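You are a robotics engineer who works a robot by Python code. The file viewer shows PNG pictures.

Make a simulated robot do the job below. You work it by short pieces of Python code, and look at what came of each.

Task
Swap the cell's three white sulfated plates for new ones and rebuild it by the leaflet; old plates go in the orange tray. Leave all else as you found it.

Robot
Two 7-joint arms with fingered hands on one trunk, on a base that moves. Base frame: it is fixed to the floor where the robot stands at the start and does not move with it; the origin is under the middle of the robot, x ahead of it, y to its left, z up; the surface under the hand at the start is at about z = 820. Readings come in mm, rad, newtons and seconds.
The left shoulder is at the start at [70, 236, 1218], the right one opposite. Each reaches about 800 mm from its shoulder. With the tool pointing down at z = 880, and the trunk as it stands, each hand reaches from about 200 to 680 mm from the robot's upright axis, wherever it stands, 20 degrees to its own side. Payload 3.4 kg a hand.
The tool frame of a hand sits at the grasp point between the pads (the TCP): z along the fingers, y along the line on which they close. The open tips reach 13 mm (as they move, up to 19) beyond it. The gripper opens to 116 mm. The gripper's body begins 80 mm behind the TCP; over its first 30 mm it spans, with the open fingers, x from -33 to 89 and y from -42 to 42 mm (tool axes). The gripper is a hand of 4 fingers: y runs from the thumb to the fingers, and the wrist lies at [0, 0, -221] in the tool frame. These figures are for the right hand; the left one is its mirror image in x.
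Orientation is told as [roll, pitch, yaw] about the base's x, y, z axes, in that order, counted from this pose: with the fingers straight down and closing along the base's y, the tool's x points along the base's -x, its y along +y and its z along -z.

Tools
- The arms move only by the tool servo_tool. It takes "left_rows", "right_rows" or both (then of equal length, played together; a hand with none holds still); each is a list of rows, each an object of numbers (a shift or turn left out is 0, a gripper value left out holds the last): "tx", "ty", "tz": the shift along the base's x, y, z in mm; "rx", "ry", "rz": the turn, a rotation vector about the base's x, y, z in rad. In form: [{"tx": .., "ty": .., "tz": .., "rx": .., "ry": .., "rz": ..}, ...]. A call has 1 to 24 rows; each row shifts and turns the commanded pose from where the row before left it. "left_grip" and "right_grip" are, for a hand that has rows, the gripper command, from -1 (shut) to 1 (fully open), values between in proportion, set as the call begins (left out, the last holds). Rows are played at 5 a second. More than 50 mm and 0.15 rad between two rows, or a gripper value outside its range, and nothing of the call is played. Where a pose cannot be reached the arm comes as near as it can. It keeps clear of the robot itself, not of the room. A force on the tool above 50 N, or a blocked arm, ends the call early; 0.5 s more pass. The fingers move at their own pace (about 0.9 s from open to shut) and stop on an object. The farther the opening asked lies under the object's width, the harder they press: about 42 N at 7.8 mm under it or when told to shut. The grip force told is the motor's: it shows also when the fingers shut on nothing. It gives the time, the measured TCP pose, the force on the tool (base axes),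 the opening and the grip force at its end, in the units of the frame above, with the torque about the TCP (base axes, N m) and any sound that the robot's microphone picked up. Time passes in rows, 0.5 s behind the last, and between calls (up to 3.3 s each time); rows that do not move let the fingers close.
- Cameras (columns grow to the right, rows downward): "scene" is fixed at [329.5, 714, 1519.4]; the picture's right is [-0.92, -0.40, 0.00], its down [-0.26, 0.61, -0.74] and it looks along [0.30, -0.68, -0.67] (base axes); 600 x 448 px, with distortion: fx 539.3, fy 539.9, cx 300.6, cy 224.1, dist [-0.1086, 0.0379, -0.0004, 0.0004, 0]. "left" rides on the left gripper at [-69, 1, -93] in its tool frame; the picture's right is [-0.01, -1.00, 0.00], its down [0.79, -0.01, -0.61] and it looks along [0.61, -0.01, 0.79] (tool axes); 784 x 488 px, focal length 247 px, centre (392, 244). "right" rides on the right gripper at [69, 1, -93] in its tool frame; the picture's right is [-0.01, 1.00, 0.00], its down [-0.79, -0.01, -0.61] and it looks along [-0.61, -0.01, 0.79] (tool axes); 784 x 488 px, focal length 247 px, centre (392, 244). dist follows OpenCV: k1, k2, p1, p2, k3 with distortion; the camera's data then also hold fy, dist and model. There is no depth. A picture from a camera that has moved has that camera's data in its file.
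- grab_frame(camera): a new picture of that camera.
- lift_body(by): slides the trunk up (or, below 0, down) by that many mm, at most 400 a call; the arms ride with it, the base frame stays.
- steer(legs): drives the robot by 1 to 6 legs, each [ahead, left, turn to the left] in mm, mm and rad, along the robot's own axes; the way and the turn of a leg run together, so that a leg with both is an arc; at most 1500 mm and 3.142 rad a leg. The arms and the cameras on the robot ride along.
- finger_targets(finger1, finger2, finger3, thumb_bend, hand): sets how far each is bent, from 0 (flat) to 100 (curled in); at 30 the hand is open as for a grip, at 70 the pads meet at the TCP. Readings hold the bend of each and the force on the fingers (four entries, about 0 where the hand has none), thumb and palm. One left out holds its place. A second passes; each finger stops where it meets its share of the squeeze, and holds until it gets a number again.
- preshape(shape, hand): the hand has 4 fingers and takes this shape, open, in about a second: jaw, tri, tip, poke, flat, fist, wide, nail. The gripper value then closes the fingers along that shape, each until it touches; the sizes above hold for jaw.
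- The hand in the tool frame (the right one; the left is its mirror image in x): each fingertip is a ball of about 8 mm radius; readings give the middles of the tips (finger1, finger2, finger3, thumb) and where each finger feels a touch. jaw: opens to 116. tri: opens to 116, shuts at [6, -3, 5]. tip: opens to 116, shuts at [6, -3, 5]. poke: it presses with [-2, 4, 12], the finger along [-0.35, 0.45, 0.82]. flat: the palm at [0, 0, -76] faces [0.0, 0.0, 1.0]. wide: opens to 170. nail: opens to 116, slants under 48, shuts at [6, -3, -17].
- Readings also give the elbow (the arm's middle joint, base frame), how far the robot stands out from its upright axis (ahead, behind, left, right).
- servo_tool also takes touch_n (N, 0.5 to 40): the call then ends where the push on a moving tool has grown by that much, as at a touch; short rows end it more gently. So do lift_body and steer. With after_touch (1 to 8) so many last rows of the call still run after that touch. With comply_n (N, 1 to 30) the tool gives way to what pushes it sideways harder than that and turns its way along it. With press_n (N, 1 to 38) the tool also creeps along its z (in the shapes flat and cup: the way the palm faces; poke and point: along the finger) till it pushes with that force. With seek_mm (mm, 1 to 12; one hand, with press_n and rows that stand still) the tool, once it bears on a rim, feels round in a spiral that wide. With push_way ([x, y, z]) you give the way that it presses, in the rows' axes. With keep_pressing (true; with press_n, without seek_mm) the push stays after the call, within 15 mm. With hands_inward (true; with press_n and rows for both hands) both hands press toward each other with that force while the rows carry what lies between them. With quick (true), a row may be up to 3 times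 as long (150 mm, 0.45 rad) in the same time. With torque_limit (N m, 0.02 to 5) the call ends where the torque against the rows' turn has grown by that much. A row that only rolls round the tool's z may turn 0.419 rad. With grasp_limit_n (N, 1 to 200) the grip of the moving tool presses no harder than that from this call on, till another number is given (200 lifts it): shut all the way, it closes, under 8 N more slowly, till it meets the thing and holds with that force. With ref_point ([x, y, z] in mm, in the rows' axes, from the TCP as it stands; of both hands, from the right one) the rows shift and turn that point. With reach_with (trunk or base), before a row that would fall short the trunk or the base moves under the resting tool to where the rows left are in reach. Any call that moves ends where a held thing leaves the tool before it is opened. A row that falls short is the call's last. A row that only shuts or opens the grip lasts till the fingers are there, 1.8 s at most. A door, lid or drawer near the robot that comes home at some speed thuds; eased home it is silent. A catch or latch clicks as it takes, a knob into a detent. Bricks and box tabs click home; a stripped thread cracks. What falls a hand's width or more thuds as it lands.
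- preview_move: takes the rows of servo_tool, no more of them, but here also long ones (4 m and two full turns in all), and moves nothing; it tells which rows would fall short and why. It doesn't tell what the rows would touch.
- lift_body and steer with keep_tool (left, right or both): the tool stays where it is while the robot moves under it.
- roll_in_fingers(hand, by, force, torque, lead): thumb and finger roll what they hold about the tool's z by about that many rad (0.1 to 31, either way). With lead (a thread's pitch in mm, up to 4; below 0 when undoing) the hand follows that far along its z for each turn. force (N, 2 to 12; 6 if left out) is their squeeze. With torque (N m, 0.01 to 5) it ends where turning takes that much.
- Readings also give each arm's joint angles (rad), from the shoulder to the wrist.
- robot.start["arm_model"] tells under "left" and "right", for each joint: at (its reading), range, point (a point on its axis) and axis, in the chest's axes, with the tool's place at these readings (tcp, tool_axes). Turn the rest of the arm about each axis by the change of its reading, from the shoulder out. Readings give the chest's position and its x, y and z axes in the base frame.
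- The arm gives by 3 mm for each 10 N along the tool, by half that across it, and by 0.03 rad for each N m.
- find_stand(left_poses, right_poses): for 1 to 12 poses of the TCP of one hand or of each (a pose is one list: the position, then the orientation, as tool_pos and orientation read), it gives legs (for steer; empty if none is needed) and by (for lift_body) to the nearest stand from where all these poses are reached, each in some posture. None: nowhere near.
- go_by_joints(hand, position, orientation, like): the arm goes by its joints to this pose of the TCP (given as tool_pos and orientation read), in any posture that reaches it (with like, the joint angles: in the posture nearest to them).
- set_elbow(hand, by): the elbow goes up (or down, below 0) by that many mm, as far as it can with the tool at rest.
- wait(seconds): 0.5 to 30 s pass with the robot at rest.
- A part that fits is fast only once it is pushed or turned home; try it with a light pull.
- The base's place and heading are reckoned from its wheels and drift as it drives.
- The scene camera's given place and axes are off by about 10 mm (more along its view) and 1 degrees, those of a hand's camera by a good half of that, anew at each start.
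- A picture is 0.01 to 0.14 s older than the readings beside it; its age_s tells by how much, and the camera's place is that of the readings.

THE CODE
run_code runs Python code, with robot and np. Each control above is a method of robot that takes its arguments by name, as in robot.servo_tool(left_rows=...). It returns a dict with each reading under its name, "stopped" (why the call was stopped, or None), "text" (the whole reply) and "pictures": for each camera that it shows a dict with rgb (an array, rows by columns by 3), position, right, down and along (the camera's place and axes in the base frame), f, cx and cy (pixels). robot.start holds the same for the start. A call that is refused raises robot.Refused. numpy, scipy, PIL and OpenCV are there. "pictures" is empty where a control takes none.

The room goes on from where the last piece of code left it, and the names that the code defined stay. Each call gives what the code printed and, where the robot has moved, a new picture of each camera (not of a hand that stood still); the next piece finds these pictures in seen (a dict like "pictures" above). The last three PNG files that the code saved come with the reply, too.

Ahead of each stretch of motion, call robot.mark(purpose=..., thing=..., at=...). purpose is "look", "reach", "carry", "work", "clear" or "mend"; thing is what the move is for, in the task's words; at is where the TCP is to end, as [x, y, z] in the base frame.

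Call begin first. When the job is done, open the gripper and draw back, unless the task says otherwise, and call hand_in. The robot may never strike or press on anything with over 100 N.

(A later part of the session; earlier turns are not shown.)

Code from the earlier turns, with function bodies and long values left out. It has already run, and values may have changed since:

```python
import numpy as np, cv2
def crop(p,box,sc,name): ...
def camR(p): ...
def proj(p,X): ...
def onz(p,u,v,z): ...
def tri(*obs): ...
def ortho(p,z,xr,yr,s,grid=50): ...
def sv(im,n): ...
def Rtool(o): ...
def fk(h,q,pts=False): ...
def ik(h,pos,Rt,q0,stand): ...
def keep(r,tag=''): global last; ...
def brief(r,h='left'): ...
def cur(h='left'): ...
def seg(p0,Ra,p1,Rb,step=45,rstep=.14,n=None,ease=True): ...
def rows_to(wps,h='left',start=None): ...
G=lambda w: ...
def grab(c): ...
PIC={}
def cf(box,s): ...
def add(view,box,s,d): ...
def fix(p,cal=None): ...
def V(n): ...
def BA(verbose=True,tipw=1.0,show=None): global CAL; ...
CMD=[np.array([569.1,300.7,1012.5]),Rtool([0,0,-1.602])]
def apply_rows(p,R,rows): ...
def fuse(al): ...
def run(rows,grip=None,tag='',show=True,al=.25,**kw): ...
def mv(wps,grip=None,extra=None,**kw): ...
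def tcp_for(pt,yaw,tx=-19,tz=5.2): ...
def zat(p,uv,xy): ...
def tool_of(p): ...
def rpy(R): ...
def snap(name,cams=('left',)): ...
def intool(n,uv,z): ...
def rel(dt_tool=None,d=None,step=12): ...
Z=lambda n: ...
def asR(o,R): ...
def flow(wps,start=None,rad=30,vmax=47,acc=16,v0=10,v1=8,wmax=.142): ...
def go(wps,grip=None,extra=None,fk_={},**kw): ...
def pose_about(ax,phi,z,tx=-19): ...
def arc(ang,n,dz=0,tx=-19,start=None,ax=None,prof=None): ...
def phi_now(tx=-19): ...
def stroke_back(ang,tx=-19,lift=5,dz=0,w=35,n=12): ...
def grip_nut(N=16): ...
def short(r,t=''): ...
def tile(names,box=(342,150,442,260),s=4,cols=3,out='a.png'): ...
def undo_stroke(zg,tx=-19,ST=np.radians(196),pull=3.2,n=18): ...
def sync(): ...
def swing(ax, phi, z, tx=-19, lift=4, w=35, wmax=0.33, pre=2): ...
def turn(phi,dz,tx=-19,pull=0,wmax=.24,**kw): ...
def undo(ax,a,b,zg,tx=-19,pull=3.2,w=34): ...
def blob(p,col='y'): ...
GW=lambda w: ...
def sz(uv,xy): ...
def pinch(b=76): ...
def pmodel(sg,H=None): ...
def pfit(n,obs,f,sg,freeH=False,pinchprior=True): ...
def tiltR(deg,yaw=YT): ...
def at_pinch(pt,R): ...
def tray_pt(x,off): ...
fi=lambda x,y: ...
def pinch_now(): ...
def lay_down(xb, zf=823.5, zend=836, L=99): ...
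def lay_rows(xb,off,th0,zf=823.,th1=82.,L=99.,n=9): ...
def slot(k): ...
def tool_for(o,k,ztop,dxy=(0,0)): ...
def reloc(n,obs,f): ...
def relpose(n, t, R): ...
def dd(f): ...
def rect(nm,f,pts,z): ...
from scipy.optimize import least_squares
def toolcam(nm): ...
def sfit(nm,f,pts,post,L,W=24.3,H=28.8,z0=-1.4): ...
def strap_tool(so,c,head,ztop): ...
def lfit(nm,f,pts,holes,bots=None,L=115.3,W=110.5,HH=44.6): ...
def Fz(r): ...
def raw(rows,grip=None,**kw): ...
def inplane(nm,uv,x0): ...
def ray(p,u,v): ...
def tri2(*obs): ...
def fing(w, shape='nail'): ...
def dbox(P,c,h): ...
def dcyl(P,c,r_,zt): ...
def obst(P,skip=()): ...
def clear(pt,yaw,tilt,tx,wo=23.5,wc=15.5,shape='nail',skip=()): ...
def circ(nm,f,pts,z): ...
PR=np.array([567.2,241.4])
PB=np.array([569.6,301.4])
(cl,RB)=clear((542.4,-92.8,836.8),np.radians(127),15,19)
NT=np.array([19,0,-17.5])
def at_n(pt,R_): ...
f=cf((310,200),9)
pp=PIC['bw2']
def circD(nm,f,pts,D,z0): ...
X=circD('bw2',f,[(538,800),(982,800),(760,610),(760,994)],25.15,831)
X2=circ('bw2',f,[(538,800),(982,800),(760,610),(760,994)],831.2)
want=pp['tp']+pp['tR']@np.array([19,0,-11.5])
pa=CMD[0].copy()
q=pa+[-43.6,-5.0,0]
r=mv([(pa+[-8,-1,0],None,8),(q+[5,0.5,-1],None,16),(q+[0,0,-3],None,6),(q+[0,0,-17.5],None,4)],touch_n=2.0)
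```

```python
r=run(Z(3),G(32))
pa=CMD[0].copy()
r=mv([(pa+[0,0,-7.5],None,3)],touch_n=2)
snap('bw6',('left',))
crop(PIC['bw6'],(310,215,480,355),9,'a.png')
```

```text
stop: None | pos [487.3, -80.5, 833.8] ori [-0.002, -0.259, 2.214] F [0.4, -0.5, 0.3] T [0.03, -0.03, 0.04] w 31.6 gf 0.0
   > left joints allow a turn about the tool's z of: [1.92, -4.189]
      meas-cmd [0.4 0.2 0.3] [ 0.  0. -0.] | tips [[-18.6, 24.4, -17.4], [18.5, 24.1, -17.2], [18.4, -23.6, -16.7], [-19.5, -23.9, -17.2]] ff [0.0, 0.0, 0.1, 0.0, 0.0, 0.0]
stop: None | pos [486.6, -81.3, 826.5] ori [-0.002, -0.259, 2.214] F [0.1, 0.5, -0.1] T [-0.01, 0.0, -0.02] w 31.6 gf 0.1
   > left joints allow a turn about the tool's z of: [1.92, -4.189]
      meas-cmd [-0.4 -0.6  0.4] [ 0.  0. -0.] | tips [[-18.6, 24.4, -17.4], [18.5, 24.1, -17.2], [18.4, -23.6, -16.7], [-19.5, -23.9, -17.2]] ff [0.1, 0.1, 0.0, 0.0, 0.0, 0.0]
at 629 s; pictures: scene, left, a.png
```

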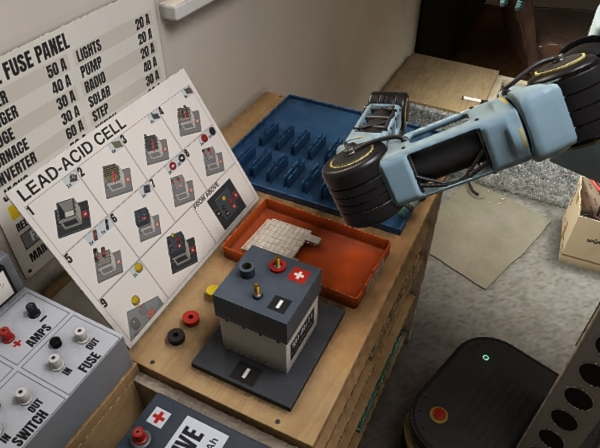

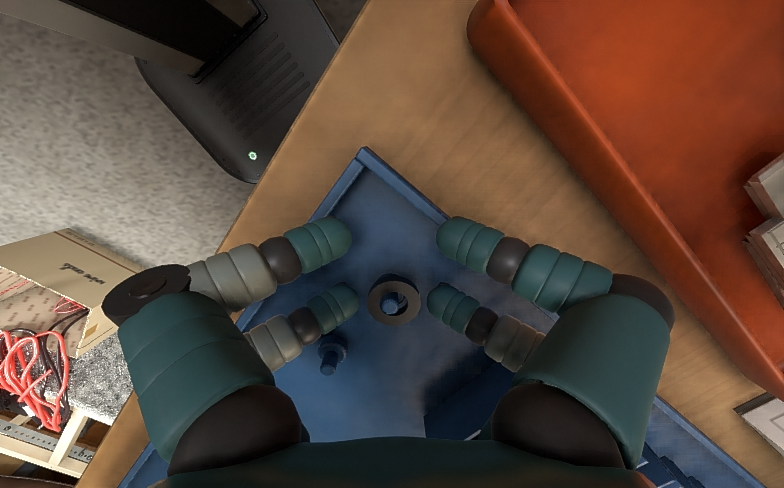

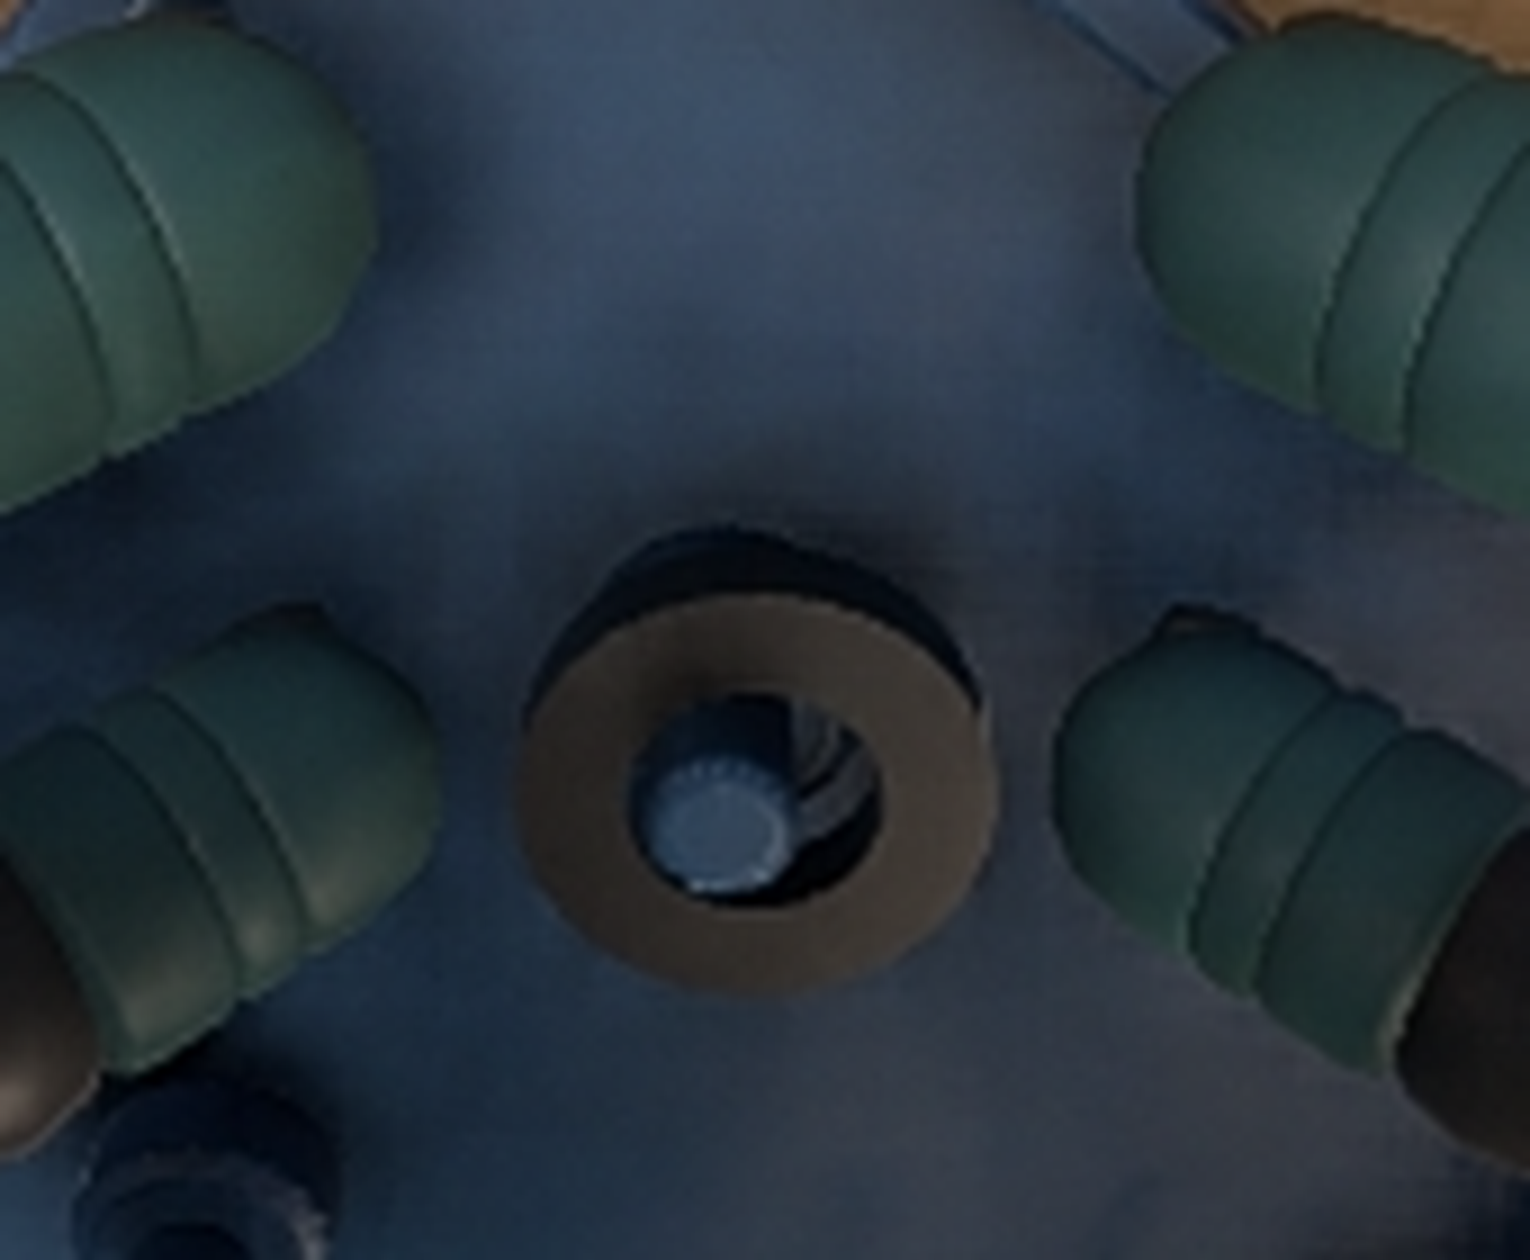

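```python
import inspect
print(cur())
print(CMD)
print(NT, RB)
f_=cf((310,215),9)
pts_=[(516,795),(1000,795),(758,591),(758,998)]
try:
    print(circ('bw6',f_,pts_,839))
except Exception as e:
    print('circ',e)
    try:
        print(circ(V('bw6'),f_,pts_,839))
        print(circD(V('bw6'),f_,pts_,25.1,839))
    except Exception as e:
        print('circ2',e)
```

```text
(array([486.6, -81.3, 826.5]), array([[ 0.58, -0.8 , -0.15],
       [-0.77, -0.6 ,  0.21],
       [-0.26, -0.  , -0.97]]))
[array([486.9 , -80.81, 826.18]), array([[ 0.58, -0.8 , -0.15],
       [-0.77, -0.6 ,  0.2 ],
       [-0.25, -0.  , -0.97]])]
[ 19.    0.  -17.5] [[ 0.58 -0.8  -0.16]
 [-0.77 -0.6   0.21]
 [-0.26  0.   -0.97]]
 circle [499.15 -96.79 839.  ] D 24.7 tool [ 17.06  -0.3  -19.14] res 0.09
[499.15 -96.79 839.  ]
at 629 s; pictures: none, as the robot has not moved
```

```python
print(circD('bw6',f_,pts_,25.1,839))
snap('bw7')
crop(PIC['bw7'],(310,215,480,365),7,'a.png')
print(last.keys() if hasattr(last,'keys') else type(last))
```

```text
circle [499.84 -97.67 837.49] D 25.1 tool [ 18.53  -0.32 -17.97] res 0.1
[499.84 -97.67 837.49]
dict_keys(['stopped', 'text', 'clock', 'left_tool_pos', 'left_orientation', 'left_wrist_force', 'left_torque', 'left_gripper_width', 'left_grip_force', 'left_shape', 'left_bend', 'left_finger forces', 'left_fingertips', 'left_joint angles', 'left_elbow', 'right_tool_pos', 'right_orientation', 'right_wrist_force', 'right_torque', 'right_gripper_width', 'right_grip_force', 'right_shape', 'right_bend', 'right_finger forces', 'right_fingertips', 'right_joint angles', 'right_elbow', "left joints allow a turn about the tool's z of", 'trunk travel left (down, up)', 'robot x, y, heading', 'stands out', 'chest position', 'chest axes', 'pictures'])
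at 629 s; pictures: a.png
```

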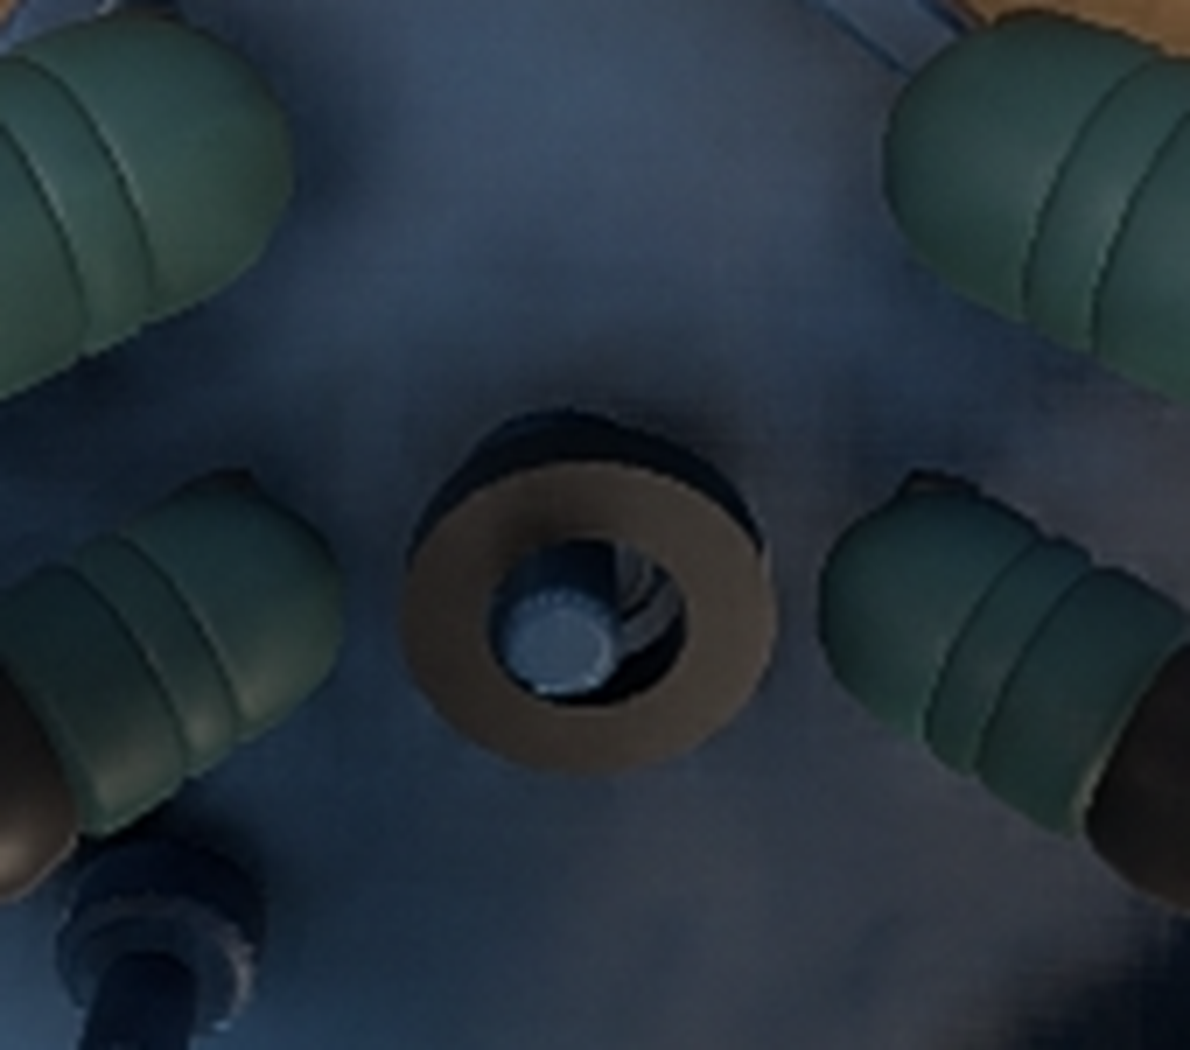

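```python
print(last['left_fingertips'], last['left_gripper_width'])
p,R_=cur()
print(last['text'][:1500])
for k,v in (last['left_fingertips'].items() if isinstance(last['left_fingertips'],dict) else enumerate(last['left_fingertips'])):
    v=np.array(v,float); print(k,v,R_.T@(v-p), p+R_@v)
```

```text
[[-18.6, 24.4, -17.4], [18.5, 24.1, -17.2], [18.4, -23.6, -16.7], [-19.5, -23.9, -17.2]] 31.6
clock: 629.2
left_tool_pos: [486.6, -81.3, 826.5]
left_orientation: [-0.002, -0.259, 2.214]
left_wrist_force: [0.1, 0.5, -0.1]
left_torque: [-0.01, 0.0, -0.02]
left_gripper_width: 31.6
left_grip_force: 0.1
left_shape: nail
left_bend: [63.0, 63.0, 63.0, 48.0]
left_finger forces: [0.1, 0.1, 0.0, 0.0, 0.0, 0.0]
left_fingertips: [[-18.6, 24.4, -17.4], [18.5, 24.1, -17.2], [18.4, -23.6, -16.7], [-19.5, -23.9, -17.2]]
left_joint angles: [0.935, 0.778, -1.417, 1.922, 1.182, -1.662, -1.014]
left_elbow: [466.8, 172.5, 1093.0]
right_tool_pos: [349.3, -592.3, 1134.1]
right_orientation: [0.0, 0.001, -0.345]
right_wrist_force: [-0.5, -0.2, 0.4]
right_torque: [-0.05, 0.02, 0.03]
right_gripper_width: 115.8
right_grip_force: 0.0
right_shape: jaw
right_bend: [30.0, 30.0, 30.0, 30.0]
right_finger forces: [0.1, 0.0, 0.1, 0.0, 0.0, 0.1]
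right_fingertips: [[19.6, 66.5, 5.2], [-20.0, 65.4, 4.6], [-19.1, -65.8, 4.9], [18.8, -65.6, 5.1]]
right_joint angles: [1.813, 1.374, -1.382, 1.977, 1.794, -1.941, -0.92]
right_elbow: [71.7, -647.6, 1240.5]
left joints allow a turn about the tool's z of: [1.92, -4.189]
trunk travel left (down, up): [-724.0, 216.0]
robot x, y, heading: [96.8, -126.8, -0.345]
stands out: [448.0, 263.0, 473.0, 565.0]
chest position: [101.7, -130.9, 1217.0]
chest axes: [[0.9413, -0.3375, -0.0022], [0.3375, 0.9413, 0.0007], [0.0019, -0.0014, 1.0]]
0 [-18.6  24.4 -17.4] [-158.52  342.68  914.33] [458.93 -85.12 848.04]
1 [ 18.5  24.1 -17.2] [-136.83  313.17  908.44] [ 480.65 -113.6   838.34]
2 [ 18.4 -23.6 -16.7] [-100.12  341.83  898.14] [518.7  -84.83 837.98]
3 [-19.5 -23.9 -17.2] [-121.73  372.35  904.32] [497.04 -55.44 848.17]
at 629 s; pictures: none, as the robot has not moved
```

```python
robot.mark(purpose="mend", thing="black washer (pinch its rim on the peg)", at=[486.5,-81,825])
d_=RB@np.array([0.0,-0.2,1.3])
r=run([dict(tx=d_[0],ty=d_[1],tz=d_[2])]+Z(1),None)
r=run(Z(8),-1,grasp_limit_n=7.5)
print(r['left_fingertips'], r['left_finger forces'], r['left_gripper_width'], r['left_grip_force'], r['left_wrist_force'])
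snap('bw8')
crop(PIC['bw8'],(310,215,480,365),7,'a.png')
```

```text
stop: None | pos [486.6, -80.1, 824.5] ori [-0.002, -0.259, 2.214] F [0.5, 0.3, 1.1] T [0.03, -0.05, 0.0] w 31.6 gf 0.1
   > left joints allow a turn about the tool's z of: [1.92, -4.189]
      meas-cmd [-0.3  0.3 -0.4] [ 0.  0. -0.] | tips [[-18.6, 24.4, -17.4], [18.5, 24.1, -17.2], [18.4, -23.6, -16.7], [-18.8, -23.9, -17.9]] ff [0.0, 0.0, 0.1, 0.0, 0.7, 0.0]
stop: None | pos [486.6, -80.1, 824.3] ori [-0.002, -0.259, 2.214] F [0.2, 0.2, -0.2] T [0.0, -0.03, 0.01] w 5.2 gf 7.2
   > left joints allow a turn about the tool's z of: [1.92, -4.189]
      meas-cmd [-0.2  0.2 -0.5] [ 0.  0. -0.] | tips [[-19.1, 6.0, -19.3], [19.1, 17.9, -18.3], [18.4, -17.3, -18.1], [-18.6, -5.1, -19.1]] ff [0.0, 5.9, 5.8, 0.0, 0.0, 0.0]
[[-19.1, 6.0, -19.3], [19.1, 17.9, -18.3], [18.4, -17.3, -18.1], [-18.6, -5.1, -19.1]] [0.0, 5.9, 5.8, 0.0, 0.0, 0.0] 5.2 7.2 [0.2, 0.2, -0.2]
at 636 s; pictures: scene, left, a.png
```

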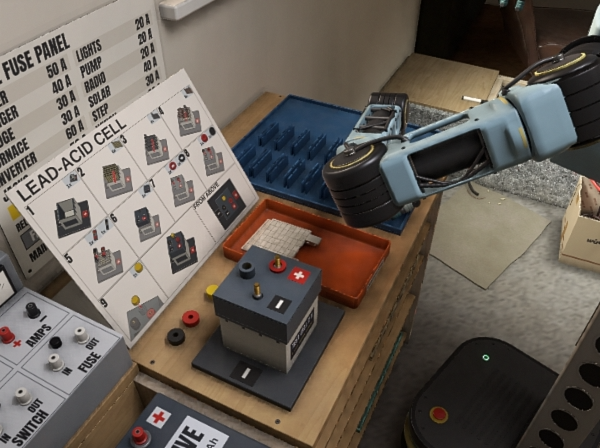

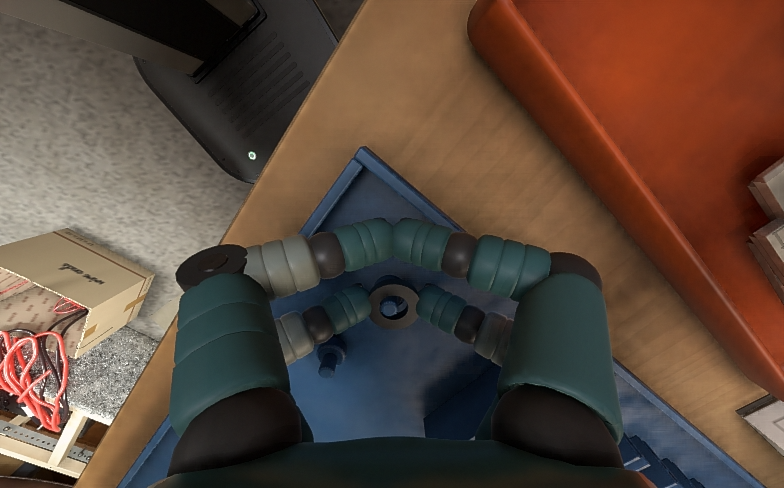

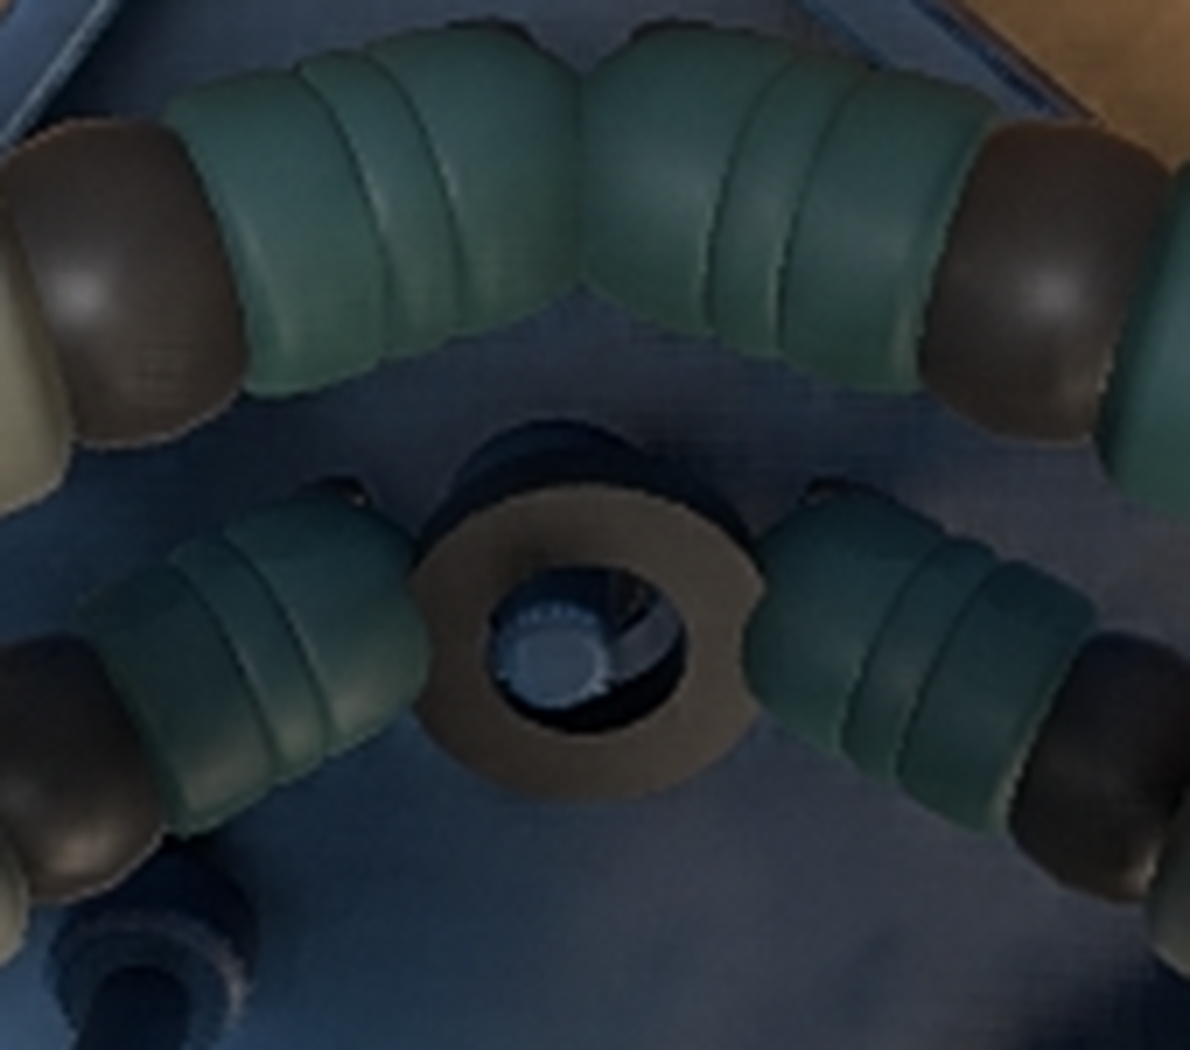

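```python
robot.mark(purpose="carry", thing="black washer", at=[565,283,980])
r=run([dict(tz=4),dict(tz=6),dict(tz=8),dict(tz=8)],None)
print(r['left_fingertips'], r['left_finger forces'])
snap('bw9')
crop(PIC['bw9'],(310,215,480,365),7,'a.png')
```

```text
stop: None | pos [485.1, -79.5, 850.3] ori [-0.002, -0.257, 2.215] F [-0.7, -0.3, -0.1] T [0.0, 0.01, -0.01] w 5.2 gf 7.6
   > left joints allow a turn about the tool's z of: [1.92, -4.014]
      meas-cmd [-1.6  0.8 -0.4] [-0. -0.  0.] | tips [[-19.1, 6.0, -19.3], [19.1, 17.9, -18.3], [18.4, -17.3, -18.1], [-18.6, -5.1, -19.1]] ff [0.0, 5.8, 5.7, 0.0, 0.0, 0.0]
[[-19.1, 6.0, -19.3], [19.1, 17.9, -18.3], [18.4, -17.3, -18.1], [-18.6, -5.1, -19.1]] [0.0, 5.8, 5.7, 0.0, 0.0, 0.0]
at 638 s; pictures: scene, left, a.png
```

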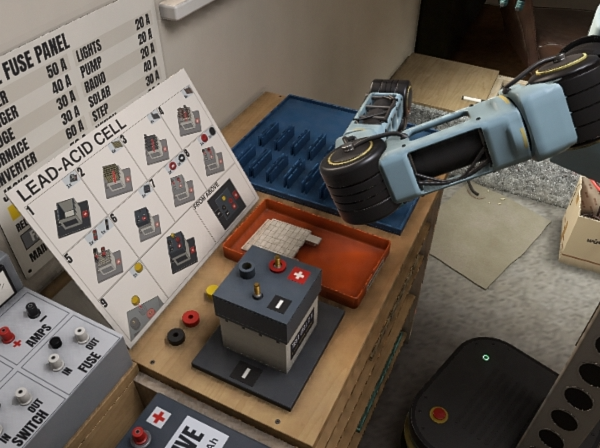

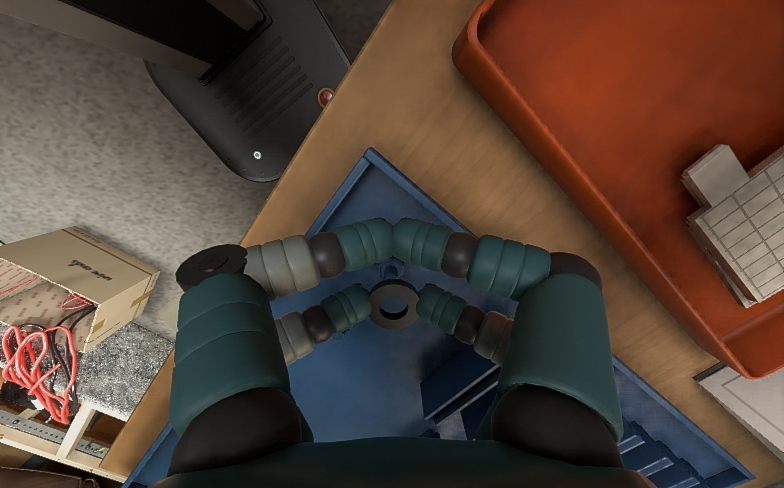

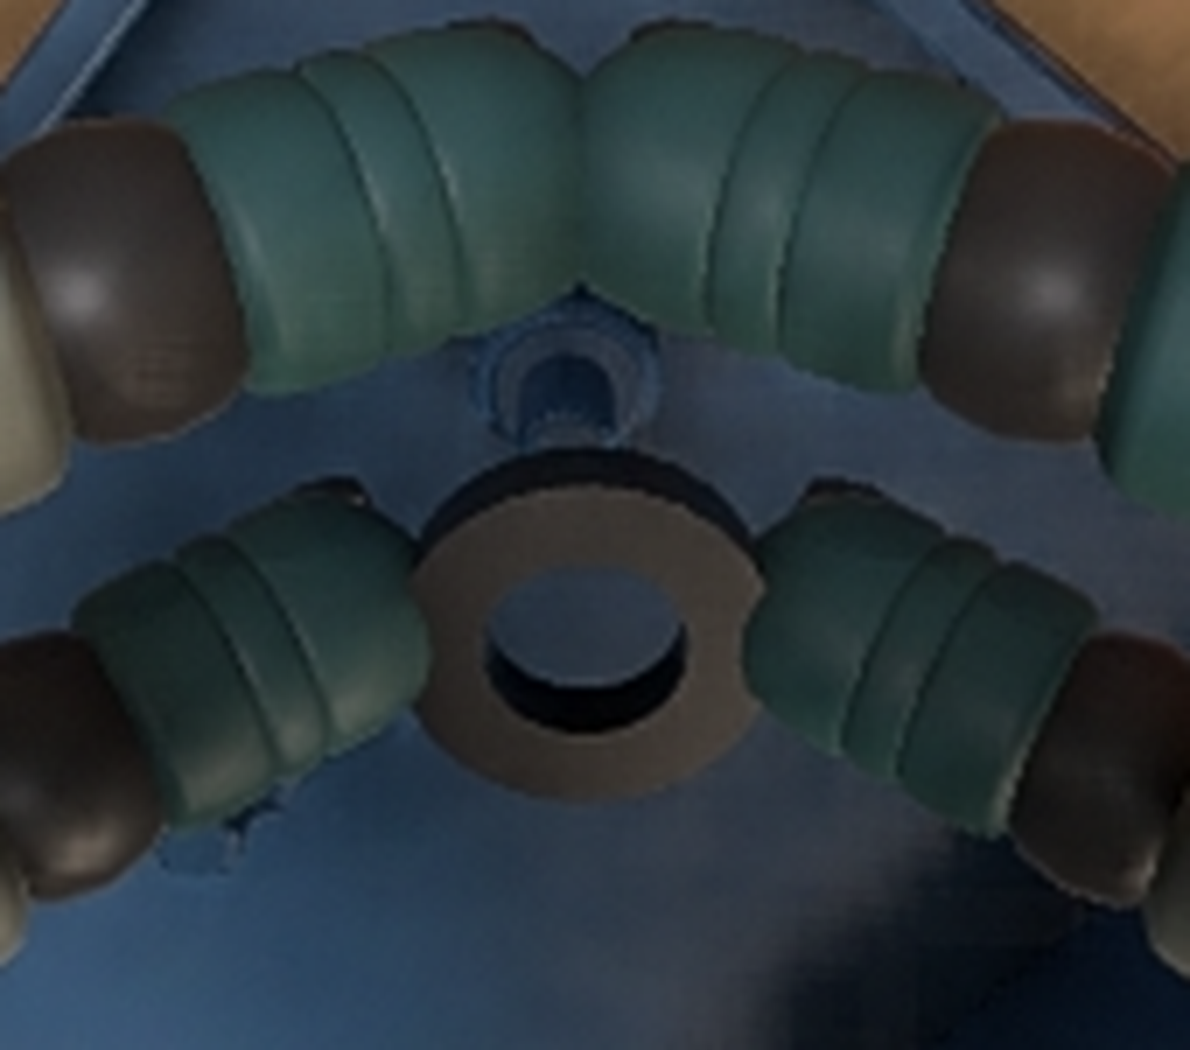

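```python
f_=cf((310,215),7)
c1=circD('bw9',f_,[(590,485),(590,803),(415,585),(765,585),(415,712),(765,712)],25.1,865)
c2=circD('bw9',f_,[(485,648),(688,648),(587,565),(587,735)],13.4,865)
for yaw in (95,100,110,120,127):
    print(yaw, clear(np.array([PB[0],PB[1],972.]),np.radians(yaw),15,19)[0])
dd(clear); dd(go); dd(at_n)
print(PB,PR)
```

```text
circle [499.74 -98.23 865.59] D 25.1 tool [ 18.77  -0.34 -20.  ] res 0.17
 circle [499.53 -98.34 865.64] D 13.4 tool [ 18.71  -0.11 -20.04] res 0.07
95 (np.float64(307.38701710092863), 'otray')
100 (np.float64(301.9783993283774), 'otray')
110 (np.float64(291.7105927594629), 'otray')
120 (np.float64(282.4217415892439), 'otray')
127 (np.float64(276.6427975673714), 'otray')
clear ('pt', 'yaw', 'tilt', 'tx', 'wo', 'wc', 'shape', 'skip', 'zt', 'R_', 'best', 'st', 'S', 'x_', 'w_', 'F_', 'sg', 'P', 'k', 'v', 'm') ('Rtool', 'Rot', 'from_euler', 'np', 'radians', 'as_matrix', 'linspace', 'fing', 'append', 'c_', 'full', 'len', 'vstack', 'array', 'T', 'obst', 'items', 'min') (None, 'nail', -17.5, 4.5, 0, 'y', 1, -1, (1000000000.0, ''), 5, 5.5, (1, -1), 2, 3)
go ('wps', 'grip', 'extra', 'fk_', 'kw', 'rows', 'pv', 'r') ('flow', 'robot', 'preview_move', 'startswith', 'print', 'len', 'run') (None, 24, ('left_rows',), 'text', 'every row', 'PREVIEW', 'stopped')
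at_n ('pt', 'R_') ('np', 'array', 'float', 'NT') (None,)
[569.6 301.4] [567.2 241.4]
at 638 s; pictures: none, as the robot has not moved
```

```python
WB=np.array([18.7,-0.2,-20.0])
def at_w(pt,R_): return np.array(pt,float)-R_@WB
tgt=at_w([PB[0],PB[1],997.0],RB)
print(tgt)
wps=[(np.array([490,-60,925.]),RB),(np.array([515,110,1010.]),RB),(np.array([tgt[0]-3,tgt[1]-15,1010.]),RB),(tgt,RB)]
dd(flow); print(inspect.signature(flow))
rows=flow(wps,rad=40,vmax=36,acc=9)
print(len(rows)); 
for r_ in rows: print({k:round(float(v),2) for k,v in r_.items()})
print(robot.preview_move(left_rows=rows)['text'][:600])
```

```text
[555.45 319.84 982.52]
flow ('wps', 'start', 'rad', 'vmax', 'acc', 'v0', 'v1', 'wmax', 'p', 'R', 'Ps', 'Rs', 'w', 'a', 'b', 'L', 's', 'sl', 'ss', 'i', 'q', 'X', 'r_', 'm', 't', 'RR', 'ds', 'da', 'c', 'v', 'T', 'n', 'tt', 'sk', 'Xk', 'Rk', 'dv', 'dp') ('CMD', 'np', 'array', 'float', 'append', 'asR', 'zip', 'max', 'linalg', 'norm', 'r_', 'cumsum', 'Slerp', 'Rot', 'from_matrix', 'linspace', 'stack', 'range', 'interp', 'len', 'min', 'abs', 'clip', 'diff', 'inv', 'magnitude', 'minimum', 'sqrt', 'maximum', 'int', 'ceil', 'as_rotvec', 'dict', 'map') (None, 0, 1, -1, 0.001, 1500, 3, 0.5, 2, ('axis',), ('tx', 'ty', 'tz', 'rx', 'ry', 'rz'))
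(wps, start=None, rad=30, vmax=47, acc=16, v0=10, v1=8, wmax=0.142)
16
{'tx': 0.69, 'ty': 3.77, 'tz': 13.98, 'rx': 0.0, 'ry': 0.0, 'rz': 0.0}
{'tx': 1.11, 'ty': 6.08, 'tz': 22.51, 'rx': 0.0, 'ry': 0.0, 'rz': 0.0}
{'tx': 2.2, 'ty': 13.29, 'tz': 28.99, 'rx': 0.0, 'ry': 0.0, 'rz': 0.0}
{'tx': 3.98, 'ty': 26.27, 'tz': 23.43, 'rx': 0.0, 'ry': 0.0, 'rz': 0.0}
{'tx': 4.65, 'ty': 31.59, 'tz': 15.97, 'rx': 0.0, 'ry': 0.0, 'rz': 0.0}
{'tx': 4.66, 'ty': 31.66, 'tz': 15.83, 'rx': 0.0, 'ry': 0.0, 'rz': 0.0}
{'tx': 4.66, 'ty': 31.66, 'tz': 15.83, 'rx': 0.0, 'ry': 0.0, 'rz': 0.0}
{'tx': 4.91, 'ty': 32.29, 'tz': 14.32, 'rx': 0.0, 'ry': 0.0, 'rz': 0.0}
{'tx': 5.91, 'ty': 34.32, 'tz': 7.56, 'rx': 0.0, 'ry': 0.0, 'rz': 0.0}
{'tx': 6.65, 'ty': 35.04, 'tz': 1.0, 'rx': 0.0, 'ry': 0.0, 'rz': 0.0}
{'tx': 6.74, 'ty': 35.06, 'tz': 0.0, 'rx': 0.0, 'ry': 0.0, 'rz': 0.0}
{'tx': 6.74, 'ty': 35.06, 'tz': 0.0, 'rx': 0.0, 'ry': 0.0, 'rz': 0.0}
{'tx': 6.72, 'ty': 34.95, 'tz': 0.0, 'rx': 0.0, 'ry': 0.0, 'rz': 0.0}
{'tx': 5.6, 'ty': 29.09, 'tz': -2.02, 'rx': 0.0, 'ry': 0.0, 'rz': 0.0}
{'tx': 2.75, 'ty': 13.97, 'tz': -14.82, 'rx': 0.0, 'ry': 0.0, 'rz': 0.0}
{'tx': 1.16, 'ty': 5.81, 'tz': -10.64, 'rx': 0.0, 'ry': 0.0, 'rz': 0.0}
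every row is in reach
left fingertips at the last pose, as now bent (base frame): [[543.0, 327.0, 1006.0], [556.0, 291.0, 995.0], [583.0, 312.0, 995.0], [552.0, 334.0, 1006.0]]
at 638 s; pictures: scene
```

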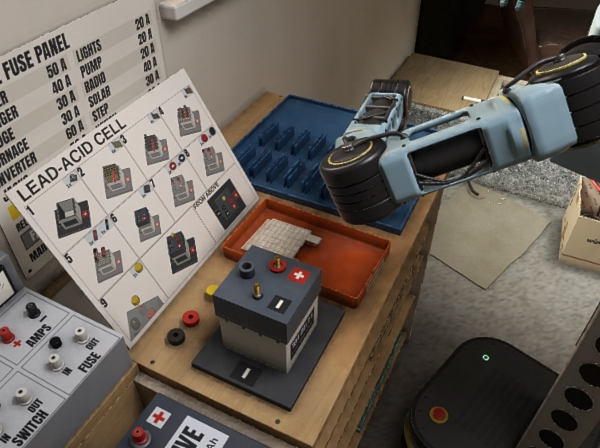

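```python
robot.mark(purpose="carry", thing="black washer", at=[float(tgt[0]),float(tgt[1]),960.0])
r=go(wps,None,fk_=dict(rad=40,vmax=34,acc=8,v0=8,v1=5))
print(r['left_finger forces'])
snap('bw10')
crop(PIC['bw10'],(310,195,480,345),7,'a.png')
```

```text
stop: None | pos [555.6, 321.1, 983.0] ori [0.007, -0.265, 2.213] F [0.5, 0.5, -0.1] T [-0.01, -0.02, -0.01] w 5.2 gf 6.7
   > left joints allow a turn about the tool's z of: [0.698, -5.061]
      meas-cmd [0.1 1.3 0.5] [-0.    0.01 -0.  ] | tips [[-19.1, 6.0, -19.3], [19.1, 17.9, -18.3], [18.4, -17.3, -18.1], [-18.6, -5.1, -19.1]] ff [0.0, 5.8, 5.8, 0.1, 0.1, 0.1]
[0.0, 5.8, 5.8, 0.1, 0.1, 0.1]
at 642 s; pictures: scene, left, a.png
```

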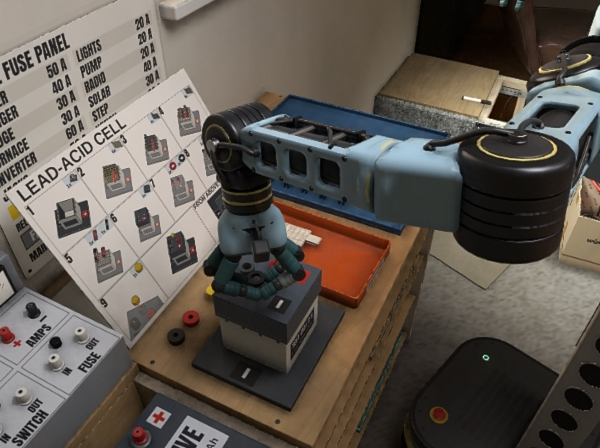

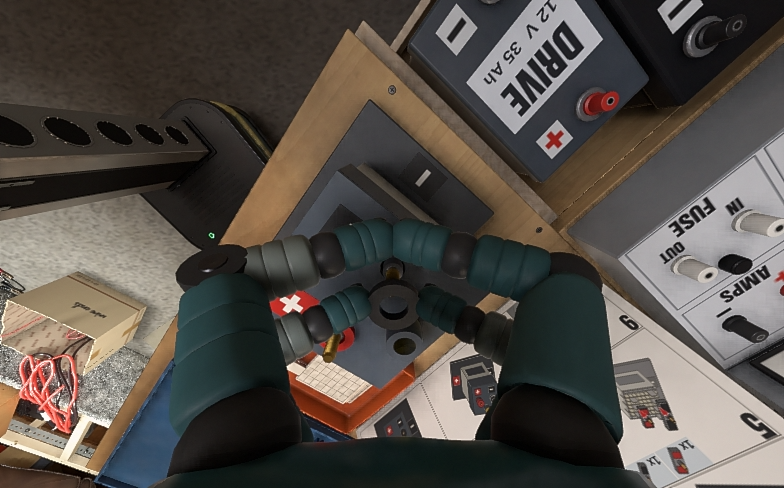

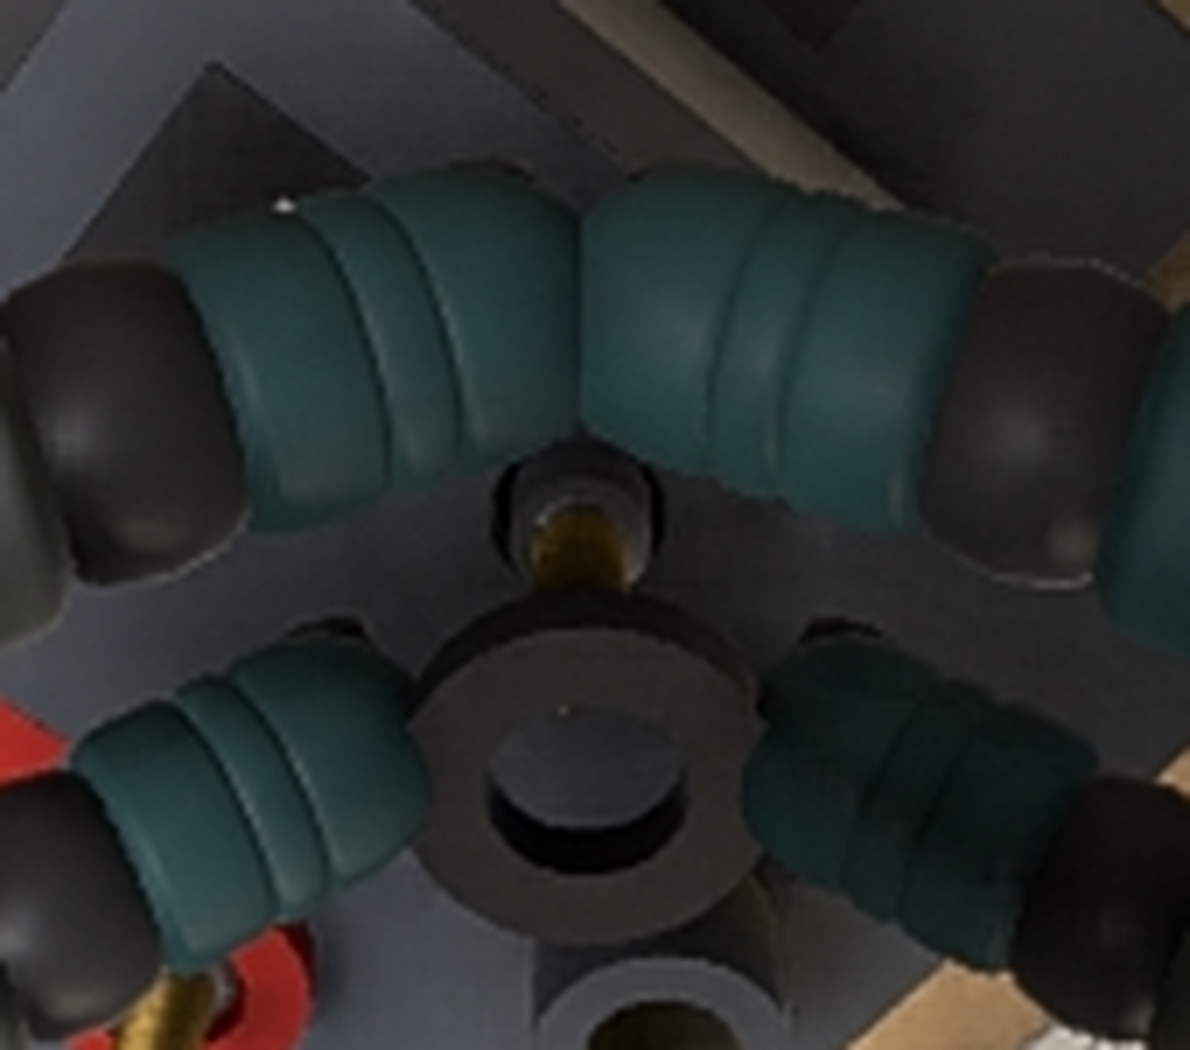

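```python
f_=cf((310,195),7)
cw=circD('bw10',f_,[(485,788),(688,788),(587,705),(587,875)],13.4,997)
print(intool('bw10',f_(578.5,512),960.3))
print(intool('bw10',f_(579,555),967))
print(intool('bw10',f_(575,710),982.5))
crop(PIC['bw10'],(300,250,440,375),9,'a.png')
```

```text
circle [569.61 301.33 997.64] D 13.4 tool [ 18.92  -0.11 -19.87] res 0.05
(array([568.63, 301.59, 960.3 ]), array([27.85,  0.3 , 16.39]))
(array([568.92, 301.3 , 967.  ]), array([26.5 ,  0.28,  9.82]))
(array([571.36, 297.62, 982.5 ]), array([26.73,  0.62, -6.29]))
at 642 s; pictures: a.png
```

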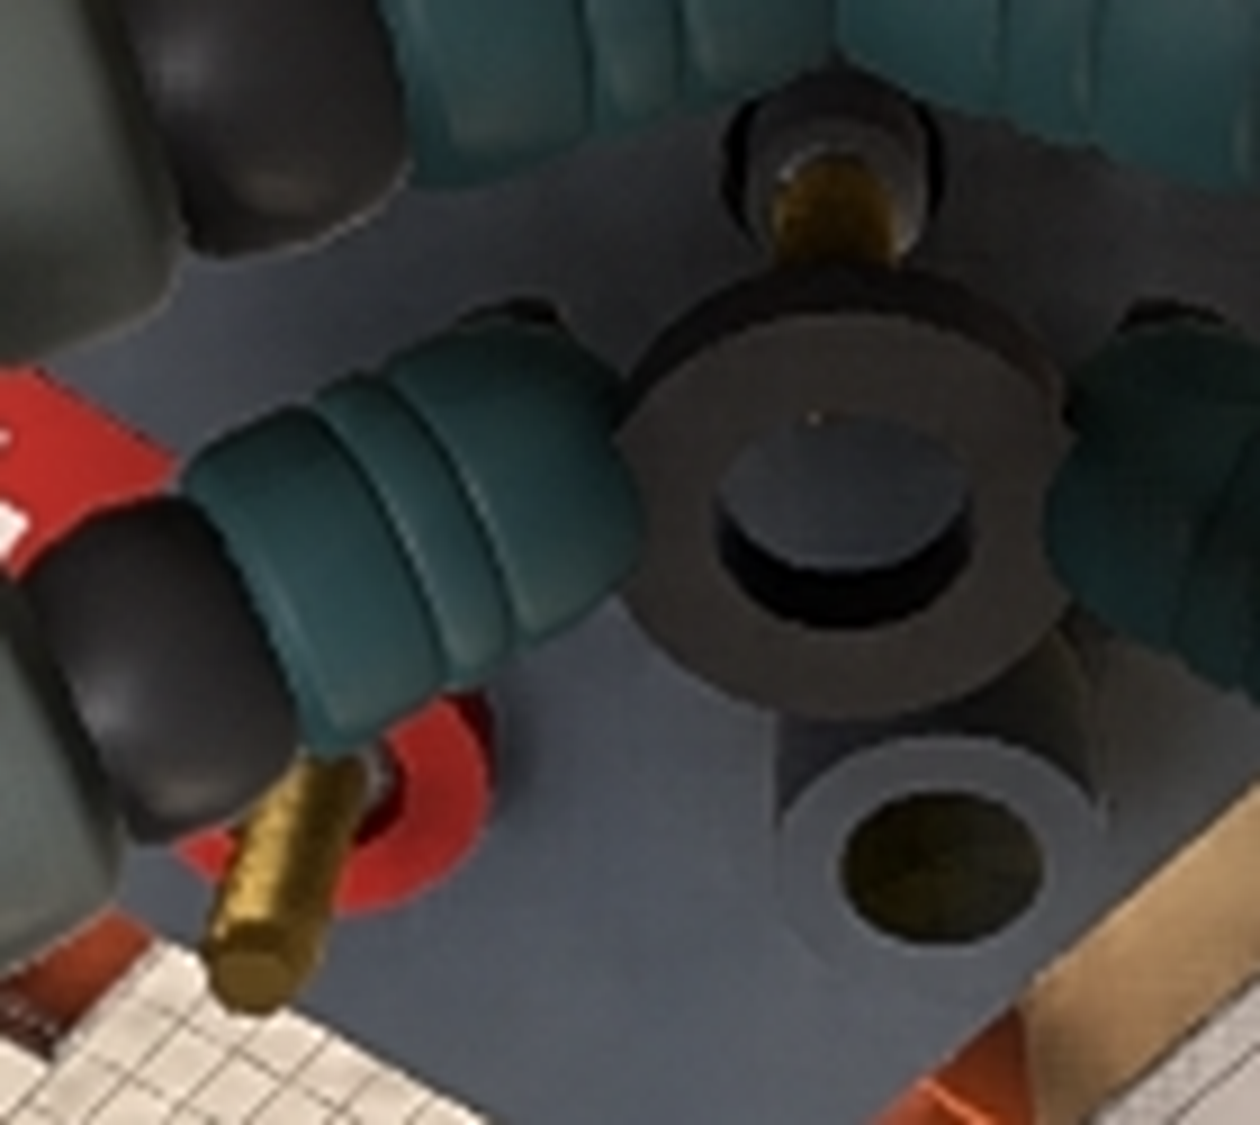

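```python
r=run([dict(tx=-0.8,ty=0.1,tz=-4)]+[dict(tz=-4)]*4+[dict(tz=-2)]*2+[dict(tz=-1)]*5,None,touch_n=2.0)
print(r['left_finger forces'])
snap('bw11')
crop(PIC['bw11'],(310,215,480,365),7,'a.png')
```

```text
stop: stopped in row 11 (left hand): the force on the tool changed by as much as was asked; the commanded pose now lies on the row's line, as far along as the tool got | pos [554.5, 319.6, 956.4] ori [0.007, -0.263, 2.213] F [0.4, -0.2, 0.0] T [0.01, 0.04, 0.0] w 5.2 gf 7.7
   > left joints allow a turn about the tool's z of: [0.698, -5.061]
   > stopped in row 11 (left hand): the force on the tool changed by as much as was asked; the commanded pose now lies on the row's line, as far along as the tool got
      meas-cmd [-0.2 -0.7  2.8] [-0.  0. -0.] | tips [[-19.1, 6.0, -19.3], [19.1, 17.9, -18.3], [18.4, -17.3, -18.1], [-18.6, -5.1, -19.1]] ff [0.0, 6.1, 6.1, 0.0, 0.1, 0.1]
[0.0, 6.1, 6.1, 0.0, 0.1, 0.1]
at 645 s; pictures: scene, left, a.png
```

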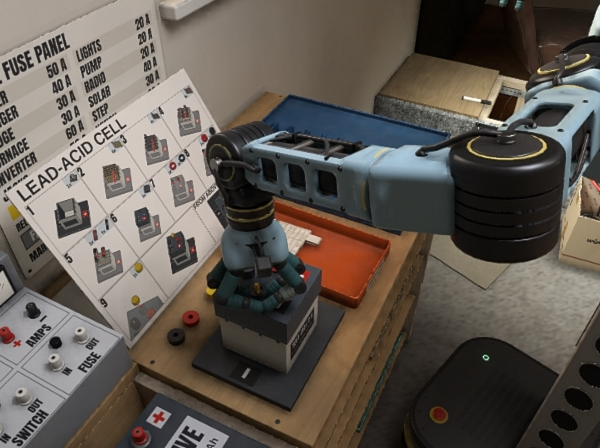

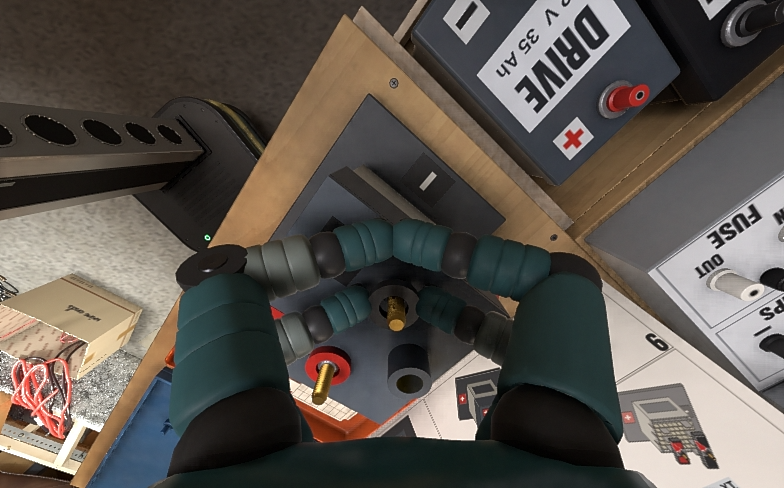

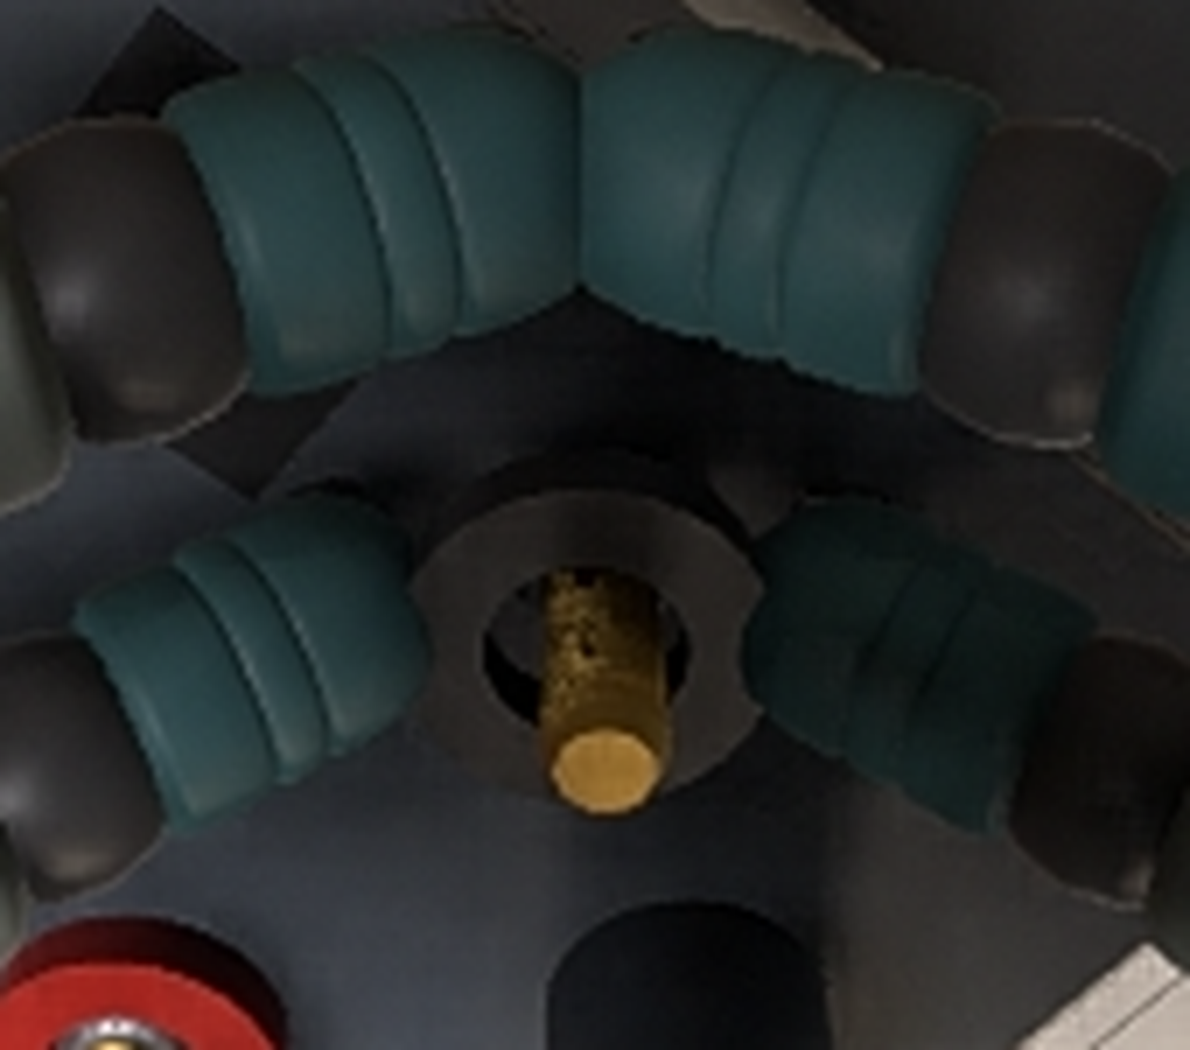

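```python
f_=cf((310,215),7)
cw=circD('bw11',f_,[(482,648),(692,648),(587,565),(515,712),(668,700)],13.4,971)
pt,_=intool('bw11',f_(605,770),982.5); print(pt, pt-cw)
print(CMD[0], cur()[0])
```

```text
circle [567.6  301.25 972.85] D 13.4 tool [ 17.66  -0.07 -20.83] res 0.14
[569.28 300.89 982.5 ] [ 1.68 -0.37  9.65]
[554.5 319.6 956.4] [554.5 319.6 956.4]
at 645 s; pictures: none, as the robot has not moved
```

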